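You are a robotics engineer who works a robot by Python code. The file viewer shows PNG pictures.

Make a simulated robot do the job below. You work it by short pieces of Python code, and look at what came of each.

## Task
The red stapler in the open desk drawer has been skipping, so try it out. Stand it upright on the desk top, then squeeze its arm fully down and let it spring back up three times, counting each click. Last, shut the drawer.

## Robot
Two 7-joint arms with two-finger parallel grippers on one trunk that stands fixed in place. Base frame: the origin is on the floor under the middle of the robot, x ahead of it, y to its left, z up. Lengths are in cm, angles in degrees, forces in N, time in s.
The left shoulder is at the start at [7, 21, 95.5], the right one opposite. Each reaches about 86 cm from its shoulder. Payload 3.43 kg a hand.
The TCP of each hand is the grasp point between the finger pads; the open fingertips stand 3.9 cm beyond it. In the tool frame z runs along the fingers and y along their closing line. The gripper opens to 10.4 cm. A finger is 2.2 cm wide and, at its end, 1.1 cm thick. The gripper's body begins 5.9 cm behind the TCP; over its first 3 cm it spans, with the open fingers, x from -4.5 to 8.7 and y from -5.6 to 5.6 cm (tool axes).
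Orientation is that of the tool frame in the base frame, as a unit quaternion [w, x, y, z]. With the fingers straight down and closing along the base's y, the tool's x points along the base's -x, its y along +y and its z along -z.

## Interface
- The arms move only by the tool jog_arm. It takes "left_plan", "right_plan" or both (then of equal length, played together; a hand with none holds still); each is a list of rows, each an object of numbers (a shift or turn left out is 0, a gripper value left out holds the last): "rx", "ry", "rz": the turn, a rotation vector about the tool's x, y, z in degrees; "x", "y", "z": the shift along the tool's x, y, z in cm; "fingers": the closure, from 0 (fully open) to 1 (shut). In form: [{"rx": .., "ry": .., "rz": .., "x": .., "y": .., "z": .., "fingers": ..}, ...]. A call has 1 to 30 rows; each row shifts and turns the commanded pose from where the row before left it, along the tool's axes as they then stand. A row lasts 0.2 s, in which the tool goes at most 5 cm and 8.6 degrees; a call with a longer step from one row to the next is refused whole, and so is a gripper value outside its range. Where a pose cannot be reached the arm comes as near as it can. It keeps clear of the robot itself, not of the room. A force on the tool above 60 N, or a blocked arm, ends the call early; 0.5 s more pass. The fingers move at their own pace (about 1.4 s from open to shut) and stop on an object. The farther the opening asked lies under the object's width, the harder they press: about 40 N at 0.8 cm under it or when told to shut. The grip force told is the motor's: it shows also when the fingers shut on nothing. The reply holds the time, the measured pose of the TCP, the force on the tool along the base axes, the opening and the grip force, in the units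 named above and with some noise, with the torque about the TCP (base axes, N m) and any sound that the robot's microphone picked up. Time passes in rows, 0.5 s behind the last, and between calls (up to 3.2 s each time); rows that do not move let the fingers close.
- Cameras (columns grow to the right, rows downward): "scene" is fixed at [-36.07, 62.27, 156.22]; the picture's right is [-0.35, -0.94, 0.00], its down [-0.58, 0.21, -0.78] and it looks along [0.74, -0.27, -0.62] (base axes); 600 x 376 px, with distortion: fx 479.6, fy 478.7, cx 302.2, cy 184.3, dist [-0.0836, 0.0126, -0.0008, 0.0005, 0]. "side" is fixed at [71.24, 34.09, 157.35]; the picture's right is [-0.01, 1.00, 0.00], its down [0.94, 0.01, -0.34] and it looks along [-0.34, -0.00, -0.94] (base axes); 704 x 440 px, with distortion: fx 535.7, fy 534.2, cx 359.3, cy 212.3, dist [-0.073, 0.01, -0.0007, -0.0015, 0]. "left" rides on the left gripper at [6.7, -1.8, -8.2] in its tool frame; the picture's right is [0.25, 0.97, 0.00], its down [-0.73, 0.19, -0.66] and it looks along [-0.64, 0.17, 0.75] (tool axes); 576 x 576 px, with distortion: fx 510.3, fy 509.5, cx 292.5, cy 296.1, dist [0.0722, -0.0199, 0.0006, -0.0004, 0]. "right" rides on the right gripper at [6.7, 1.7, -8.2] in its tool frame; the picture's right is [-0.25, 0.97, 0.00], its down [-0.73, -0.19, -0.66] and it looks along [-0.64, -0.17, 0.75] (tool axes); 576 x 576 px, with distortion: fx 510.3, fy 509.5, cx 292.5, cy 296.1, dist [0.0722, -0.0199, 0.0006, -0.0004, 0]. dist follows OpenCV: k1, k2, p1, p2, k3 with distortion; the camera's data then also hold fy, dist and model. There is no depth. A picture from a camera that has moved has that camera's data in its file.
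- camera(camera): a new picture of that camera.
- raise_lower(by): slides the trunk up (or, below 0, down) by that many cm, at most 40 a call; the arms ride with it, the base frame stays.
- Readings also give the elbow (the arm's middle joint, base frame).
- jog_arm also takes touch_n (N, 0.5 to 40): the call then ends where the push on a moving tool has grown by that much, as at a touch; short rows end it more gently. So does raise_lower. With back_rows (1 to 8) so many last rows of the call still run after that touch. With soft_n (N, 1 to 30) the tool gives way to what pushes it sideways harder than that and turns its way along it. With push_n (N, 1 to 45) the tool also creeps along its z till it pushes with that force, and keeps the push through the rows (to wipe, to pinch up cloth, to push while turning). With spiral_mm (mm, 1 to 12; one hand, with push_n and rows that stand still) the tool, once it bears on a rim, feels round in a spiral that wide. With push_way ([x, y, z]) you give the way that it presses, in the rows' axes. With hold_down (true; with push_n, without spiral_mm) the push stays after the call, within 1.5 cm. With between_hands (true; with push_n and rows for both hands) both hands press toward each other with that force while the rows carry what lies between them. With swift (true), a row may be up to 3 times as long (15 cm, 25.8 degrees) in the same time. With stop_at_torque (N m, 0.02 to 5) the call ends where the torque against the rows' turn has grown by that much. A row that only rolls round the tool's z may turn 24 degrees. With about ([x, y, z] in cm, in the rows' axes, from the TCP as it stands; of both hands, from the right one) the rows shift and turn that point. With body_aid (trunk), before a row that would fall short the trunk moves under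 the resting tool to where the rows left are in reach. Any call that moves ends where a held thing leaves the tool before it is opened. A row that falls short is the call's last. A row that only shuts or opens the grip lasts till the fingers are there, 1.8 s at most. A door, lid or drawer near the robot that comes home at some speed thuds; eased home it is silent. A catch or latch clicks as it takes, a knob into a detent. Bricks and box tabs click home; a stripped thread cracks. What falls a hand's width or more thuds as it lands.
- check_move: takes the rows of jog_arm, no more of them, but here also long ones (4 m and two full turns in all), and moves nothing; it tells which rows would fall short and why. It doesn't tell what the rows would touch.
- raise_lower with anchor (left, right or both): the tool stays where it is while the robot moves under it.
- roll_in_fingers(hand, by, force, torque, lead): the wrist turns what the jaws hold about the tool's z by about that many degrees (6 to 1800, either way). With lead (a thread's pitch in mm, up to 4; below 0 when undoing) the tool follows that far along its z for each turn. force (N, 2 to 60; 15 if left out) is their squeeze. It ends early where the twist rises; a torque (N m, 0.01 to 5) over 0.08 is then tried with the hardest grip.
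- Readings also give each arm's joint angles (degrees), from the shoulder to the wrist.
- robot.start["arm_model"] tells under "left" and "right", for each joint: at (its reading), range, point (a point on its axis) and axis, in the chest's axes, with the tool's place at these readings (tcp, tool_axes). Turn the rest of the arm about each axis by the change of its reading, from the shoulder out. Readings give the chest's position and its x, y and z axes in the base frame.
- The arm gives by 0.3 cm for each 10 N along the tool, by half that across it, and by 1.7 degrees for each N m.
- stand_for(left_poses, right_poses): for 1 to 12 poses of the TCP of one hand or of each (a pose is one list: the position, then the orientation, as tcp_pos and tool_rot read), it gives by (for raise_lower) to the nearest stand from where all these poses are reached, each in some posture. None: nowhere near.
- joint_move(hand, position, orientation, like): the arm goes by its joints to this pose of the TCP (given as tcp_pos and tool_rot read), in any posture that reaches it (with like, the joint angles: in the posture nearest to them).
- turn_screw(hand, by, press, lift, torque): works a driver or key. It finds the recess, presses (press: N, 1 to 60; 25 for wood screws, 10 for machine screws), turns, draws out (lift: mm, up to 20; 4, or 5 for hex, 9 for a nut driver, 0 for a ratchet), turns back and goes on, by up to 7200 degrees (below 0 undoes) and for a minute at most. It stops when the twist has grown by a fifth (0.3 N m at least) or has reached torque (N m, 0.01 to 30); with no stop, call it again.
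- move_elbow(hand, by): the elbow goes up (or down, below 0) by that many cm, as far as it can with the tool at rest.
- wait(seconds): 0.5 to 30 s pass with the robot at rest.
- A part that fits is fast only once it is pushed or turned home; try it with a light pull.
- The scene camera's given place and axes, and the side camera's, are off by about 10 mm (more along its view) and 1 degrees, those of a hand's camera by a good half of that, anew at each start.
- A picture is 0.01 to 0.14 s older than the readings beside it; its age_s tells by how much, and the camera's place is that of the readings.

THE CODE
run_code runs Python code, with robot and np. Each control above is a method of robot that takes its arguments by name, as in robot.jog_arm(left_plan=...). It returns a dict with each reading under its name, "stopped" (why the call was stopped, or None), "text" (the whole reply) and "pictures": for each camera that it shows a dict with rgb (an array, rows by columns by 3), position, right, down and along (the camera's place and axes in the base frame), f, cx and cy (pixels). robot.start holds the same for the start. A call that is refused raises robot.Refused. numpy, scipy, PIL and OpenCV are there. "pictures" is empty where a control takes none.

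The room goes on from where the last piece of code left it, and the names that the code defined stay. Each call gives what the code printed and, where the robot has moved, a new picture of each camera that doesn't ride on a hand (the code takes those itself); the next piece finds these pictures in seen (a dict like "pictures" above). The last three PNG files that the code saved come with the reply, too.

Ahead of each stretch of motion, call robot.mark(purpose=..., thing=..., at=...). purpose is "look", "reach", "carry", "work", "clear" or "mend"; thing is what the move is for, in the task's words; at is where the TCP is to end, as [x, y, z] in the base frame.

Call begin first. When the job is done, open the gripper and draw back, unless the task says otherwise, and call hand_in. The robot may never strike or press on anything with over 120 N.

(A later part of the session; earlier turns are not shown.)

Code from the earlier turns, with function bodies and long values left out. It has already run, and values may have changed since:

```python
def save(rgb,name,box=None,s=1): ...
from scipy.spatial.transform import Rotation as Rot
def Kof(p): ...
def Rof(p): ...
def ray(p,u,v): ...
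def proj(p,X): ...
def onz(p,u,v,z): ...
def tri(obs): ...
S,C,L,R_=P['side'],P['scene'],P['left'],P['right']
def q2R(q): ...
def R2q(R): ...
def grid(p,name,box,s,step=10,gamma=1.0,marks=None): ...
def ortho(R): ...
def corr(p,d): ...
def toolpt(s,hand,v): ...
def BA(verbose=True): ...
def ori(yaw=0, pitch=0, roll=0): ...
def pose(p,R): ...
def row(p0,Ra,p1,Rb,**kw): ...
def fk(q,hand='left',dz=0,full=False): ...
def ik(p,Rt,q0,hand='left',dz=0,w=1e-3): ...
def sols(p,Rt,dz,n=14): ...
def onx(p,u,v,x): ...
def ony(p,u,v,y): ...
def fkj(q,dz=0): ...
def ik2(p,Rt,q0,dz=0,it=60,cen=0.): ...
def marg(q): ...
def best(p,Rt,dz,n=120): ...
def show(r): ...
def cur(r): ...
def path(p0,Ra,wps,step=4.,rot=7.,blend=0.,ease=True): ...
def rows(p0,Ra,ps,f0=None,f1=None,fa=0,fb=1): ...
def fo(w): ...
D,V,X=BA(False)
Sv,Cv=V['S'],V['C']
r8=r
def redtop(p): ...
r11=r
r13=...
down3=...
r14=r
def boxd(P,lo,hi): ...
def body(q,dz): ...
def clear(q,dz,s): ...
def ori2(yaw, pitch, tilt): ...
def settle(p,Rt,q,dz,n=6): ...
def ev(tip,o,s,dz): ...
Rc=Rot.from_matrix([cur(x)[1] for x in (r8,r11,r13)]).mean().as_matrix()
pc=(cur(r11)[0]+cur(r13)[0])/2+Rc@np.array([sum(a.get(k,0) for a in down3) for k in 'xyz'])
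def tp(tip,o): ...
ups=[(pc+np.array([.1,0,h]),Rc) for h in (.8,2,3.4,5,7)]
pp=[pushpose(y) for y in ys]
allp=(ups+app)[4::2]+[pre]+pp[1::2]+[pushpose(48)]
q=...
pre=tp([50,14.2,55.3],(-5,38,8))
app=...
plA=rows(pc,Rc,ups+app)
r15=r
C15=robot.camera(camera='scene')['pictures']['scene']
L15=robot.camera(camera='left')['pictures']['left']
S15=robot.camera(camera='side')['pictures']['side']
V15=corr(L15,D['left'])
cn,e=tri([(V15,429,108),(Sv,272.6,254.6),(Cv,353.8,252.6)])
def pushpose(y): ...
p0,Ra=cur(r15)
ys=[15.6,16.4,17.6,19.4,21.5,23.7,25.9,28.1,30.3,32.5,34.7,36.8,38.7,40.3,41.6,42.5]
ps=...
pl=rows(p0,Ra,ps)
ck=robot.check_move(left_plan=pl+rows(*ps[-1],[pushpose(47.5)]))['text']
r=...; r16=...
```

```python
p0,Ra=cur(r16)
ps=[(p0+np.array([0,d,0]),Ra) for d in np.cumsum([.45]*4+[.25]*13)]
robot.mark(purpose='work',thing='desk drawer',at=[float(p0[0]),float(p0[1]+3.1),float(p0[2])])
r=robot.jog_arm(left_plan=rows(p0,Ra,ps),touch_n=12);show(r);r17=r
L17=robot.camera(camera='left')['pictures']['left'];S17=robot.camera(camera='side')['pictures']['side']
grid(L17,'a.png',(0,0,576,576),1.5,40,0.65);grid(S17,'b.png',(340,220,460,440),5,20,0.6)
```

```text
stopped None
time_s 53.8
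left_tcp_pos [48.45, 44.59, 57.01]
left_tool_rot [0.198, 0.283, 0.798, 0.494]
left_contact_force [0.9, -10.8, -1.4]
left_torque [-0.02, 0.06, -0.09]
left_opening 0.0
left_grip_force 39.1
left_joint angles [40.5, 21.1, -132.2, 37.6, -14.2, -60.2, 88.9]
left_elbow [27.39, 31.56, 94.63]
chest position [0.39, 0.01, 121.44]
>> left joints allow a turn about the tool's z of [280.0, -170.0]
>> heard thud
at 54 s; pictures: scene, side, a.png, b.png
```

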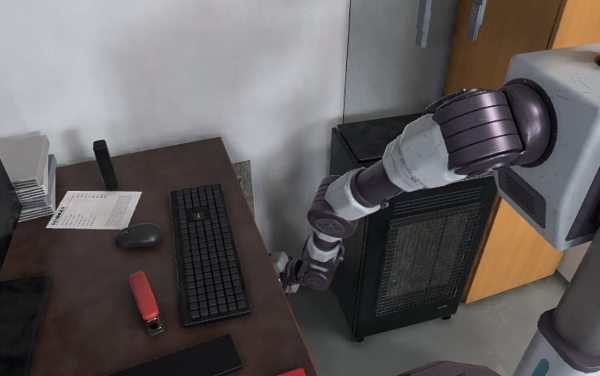

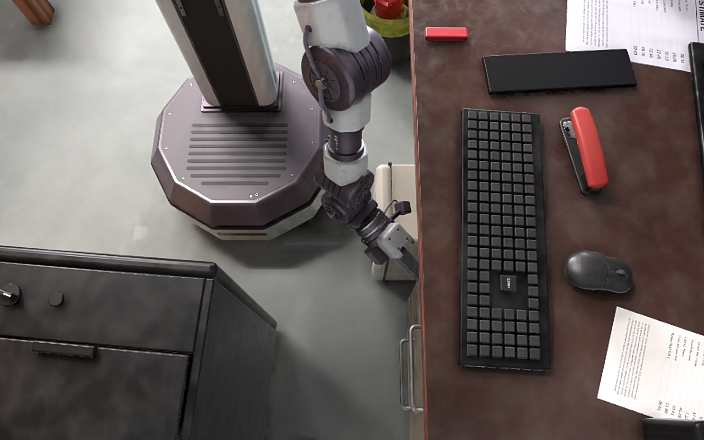

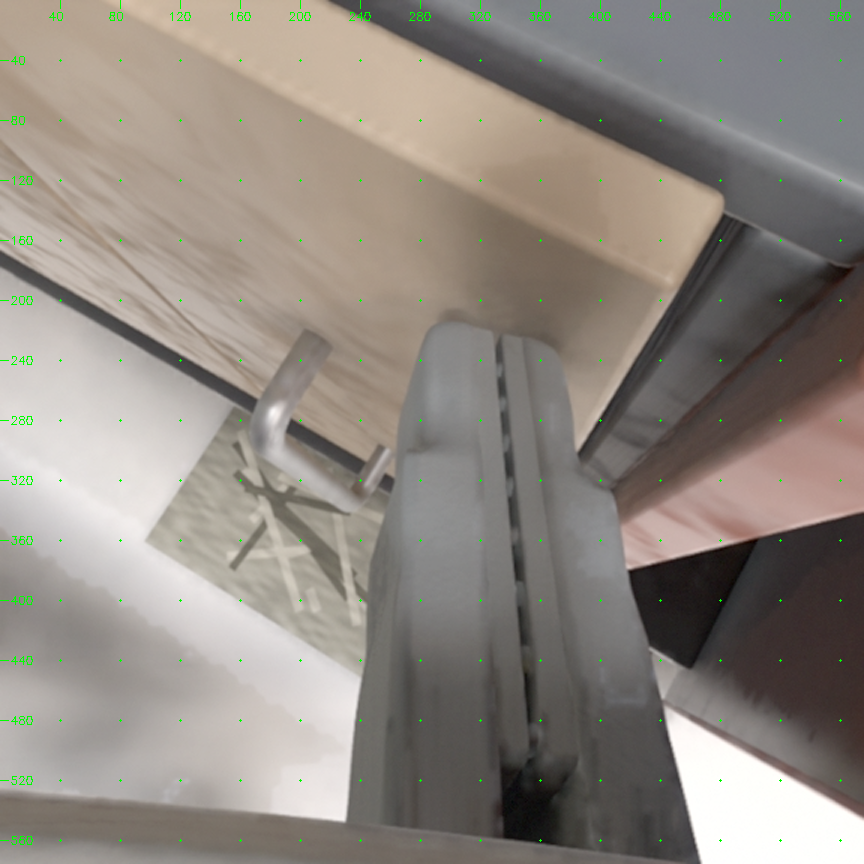

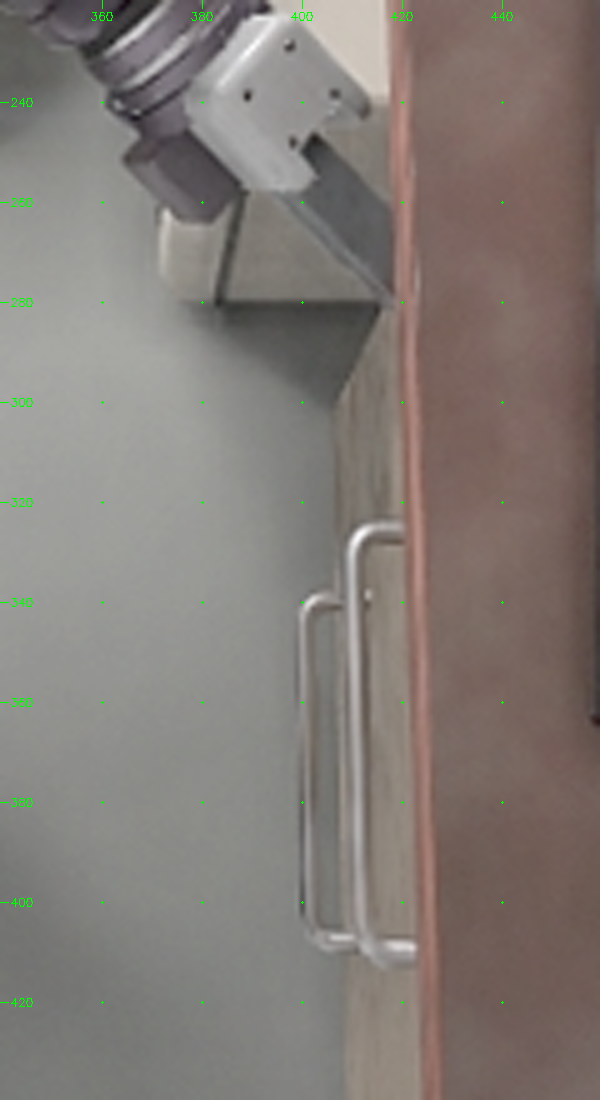

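```python
print('upper handle',onz(Sv,411,368,50),'lower handle',onx(Sv,401,342,58.3),'upper by x',onx(Sv,410.5,327.5,58.3))
p0,Ra=cur(r17)
ps=path(p0,Ra,[([45,36,60],Ra),([41,27,68],ori2(-10,33,35))],step=3.5,blend=2)
pl=rows(p0,Ra,ps,1,0,.3,.7);ck=robot.check_move(left_plan=pl)['text'];print(ck)
if ck.startswith('every row'):
    robot.mark(purpose='clear',thing='desk drawer',at=[41,27,68])
    r=robot.jog_arm(left_plan=pl);show(r);r18=r
L18=robot.camera(camera='left')['pictures']['left'];S18=robot.camera(camera='side')['pictures']['side'];C18=robot.camera(camera='scene')['pictures']['scene']
grid(L18,'a.png',(0,0,576,576),1.5,40,0.65);grid(S18,'b.png',(340,220,460,440),5,20,0.6)
save(np.vstack([np.hstack([S['rgb'],S18['rgb']]),np.pad(np.hstack([C['rgb'],C18['rgb']]),((0,0),(0,208),(0,0)))]),'c.png')
```

```text
upper handle [66.46 43.69 50.  ] lower handle [58.3  44.5  16.57] upper by x [58.3  44.04 47.53]
every row is in reach
stopped None
time_s 56.4
left_tcp_pos [41.35, 27.46, 68.09]
left_tool_rot [0.244, 0.162, 0.903, 0.314]
left_contact_force [0.2, -0.6, 0.7]
left_torque [-0.03, 0.0, -0.03]
left_opening 10.34
left_grip_force 0.2
left_joint angles [39.9, 39.7, -98.4, 101.4, -22.8, -91.2, 89.7]
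left_elbow [25.48, 41.36, 98.82]
chest position [0.27, 0.22, 121.48]
>> left joints allow a turn about the tool's z of [310.0, -160.0]
at 56 s; pictures: scene, side, a.png, b.png, c.png
```

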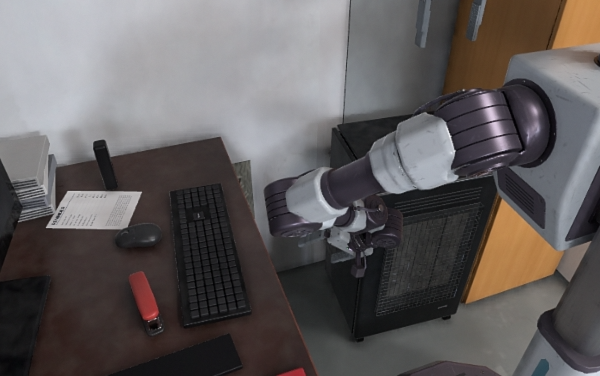

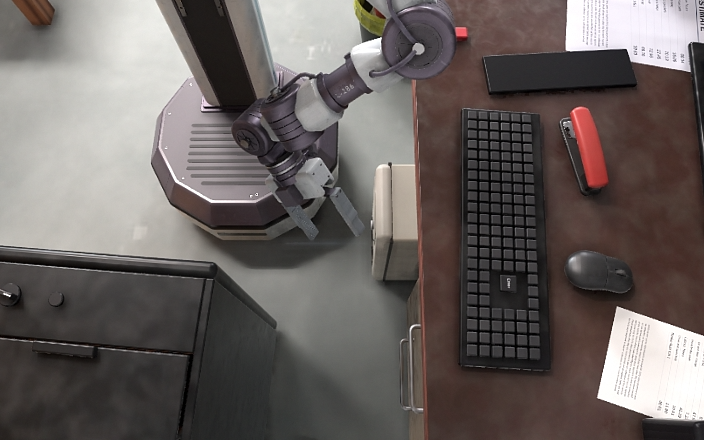

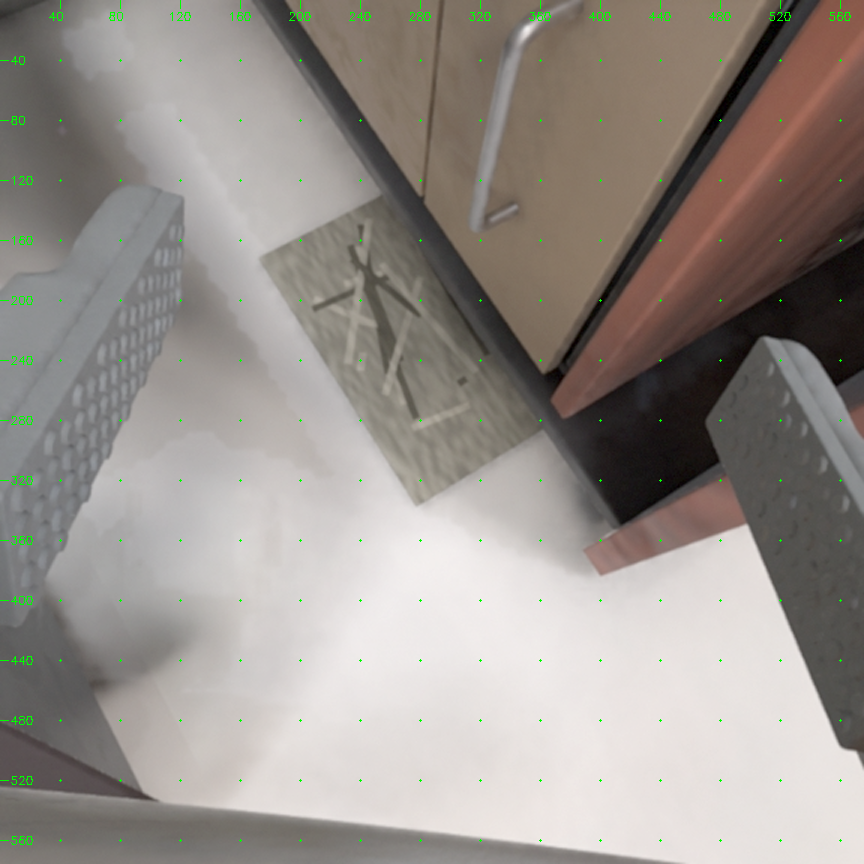

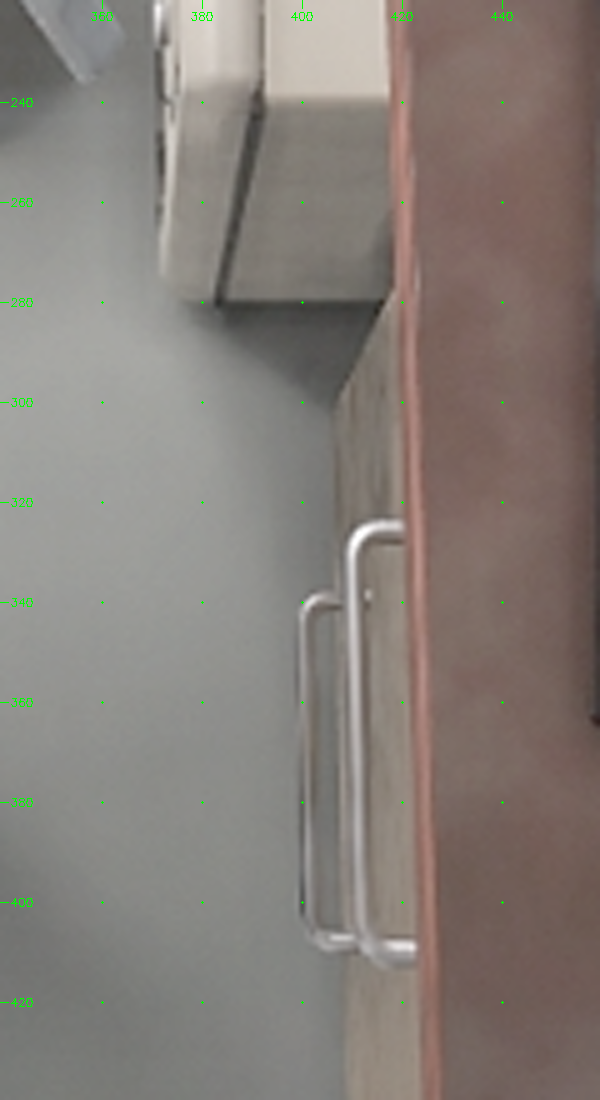

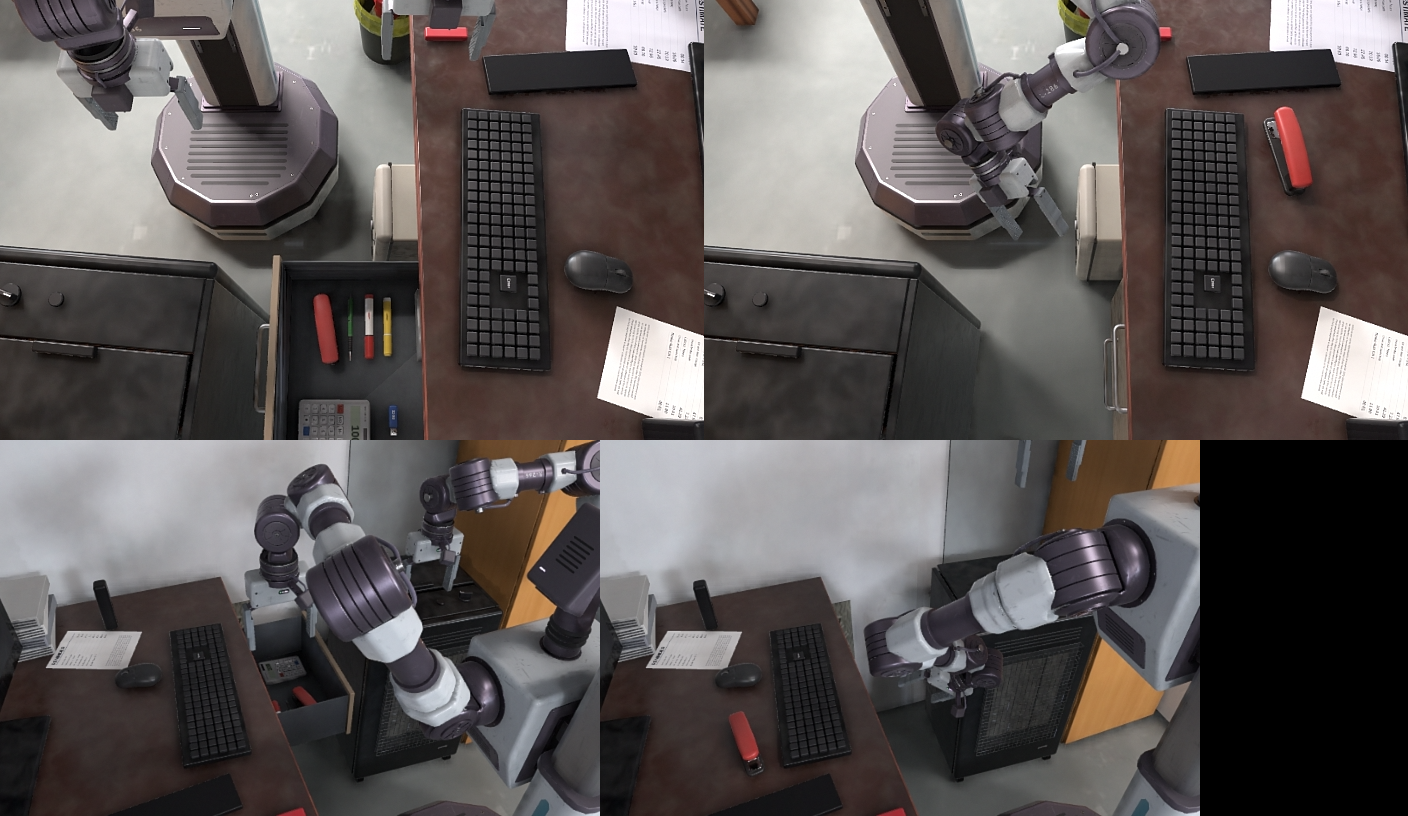

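Request:
hand_in()

```text
Handed in.
```

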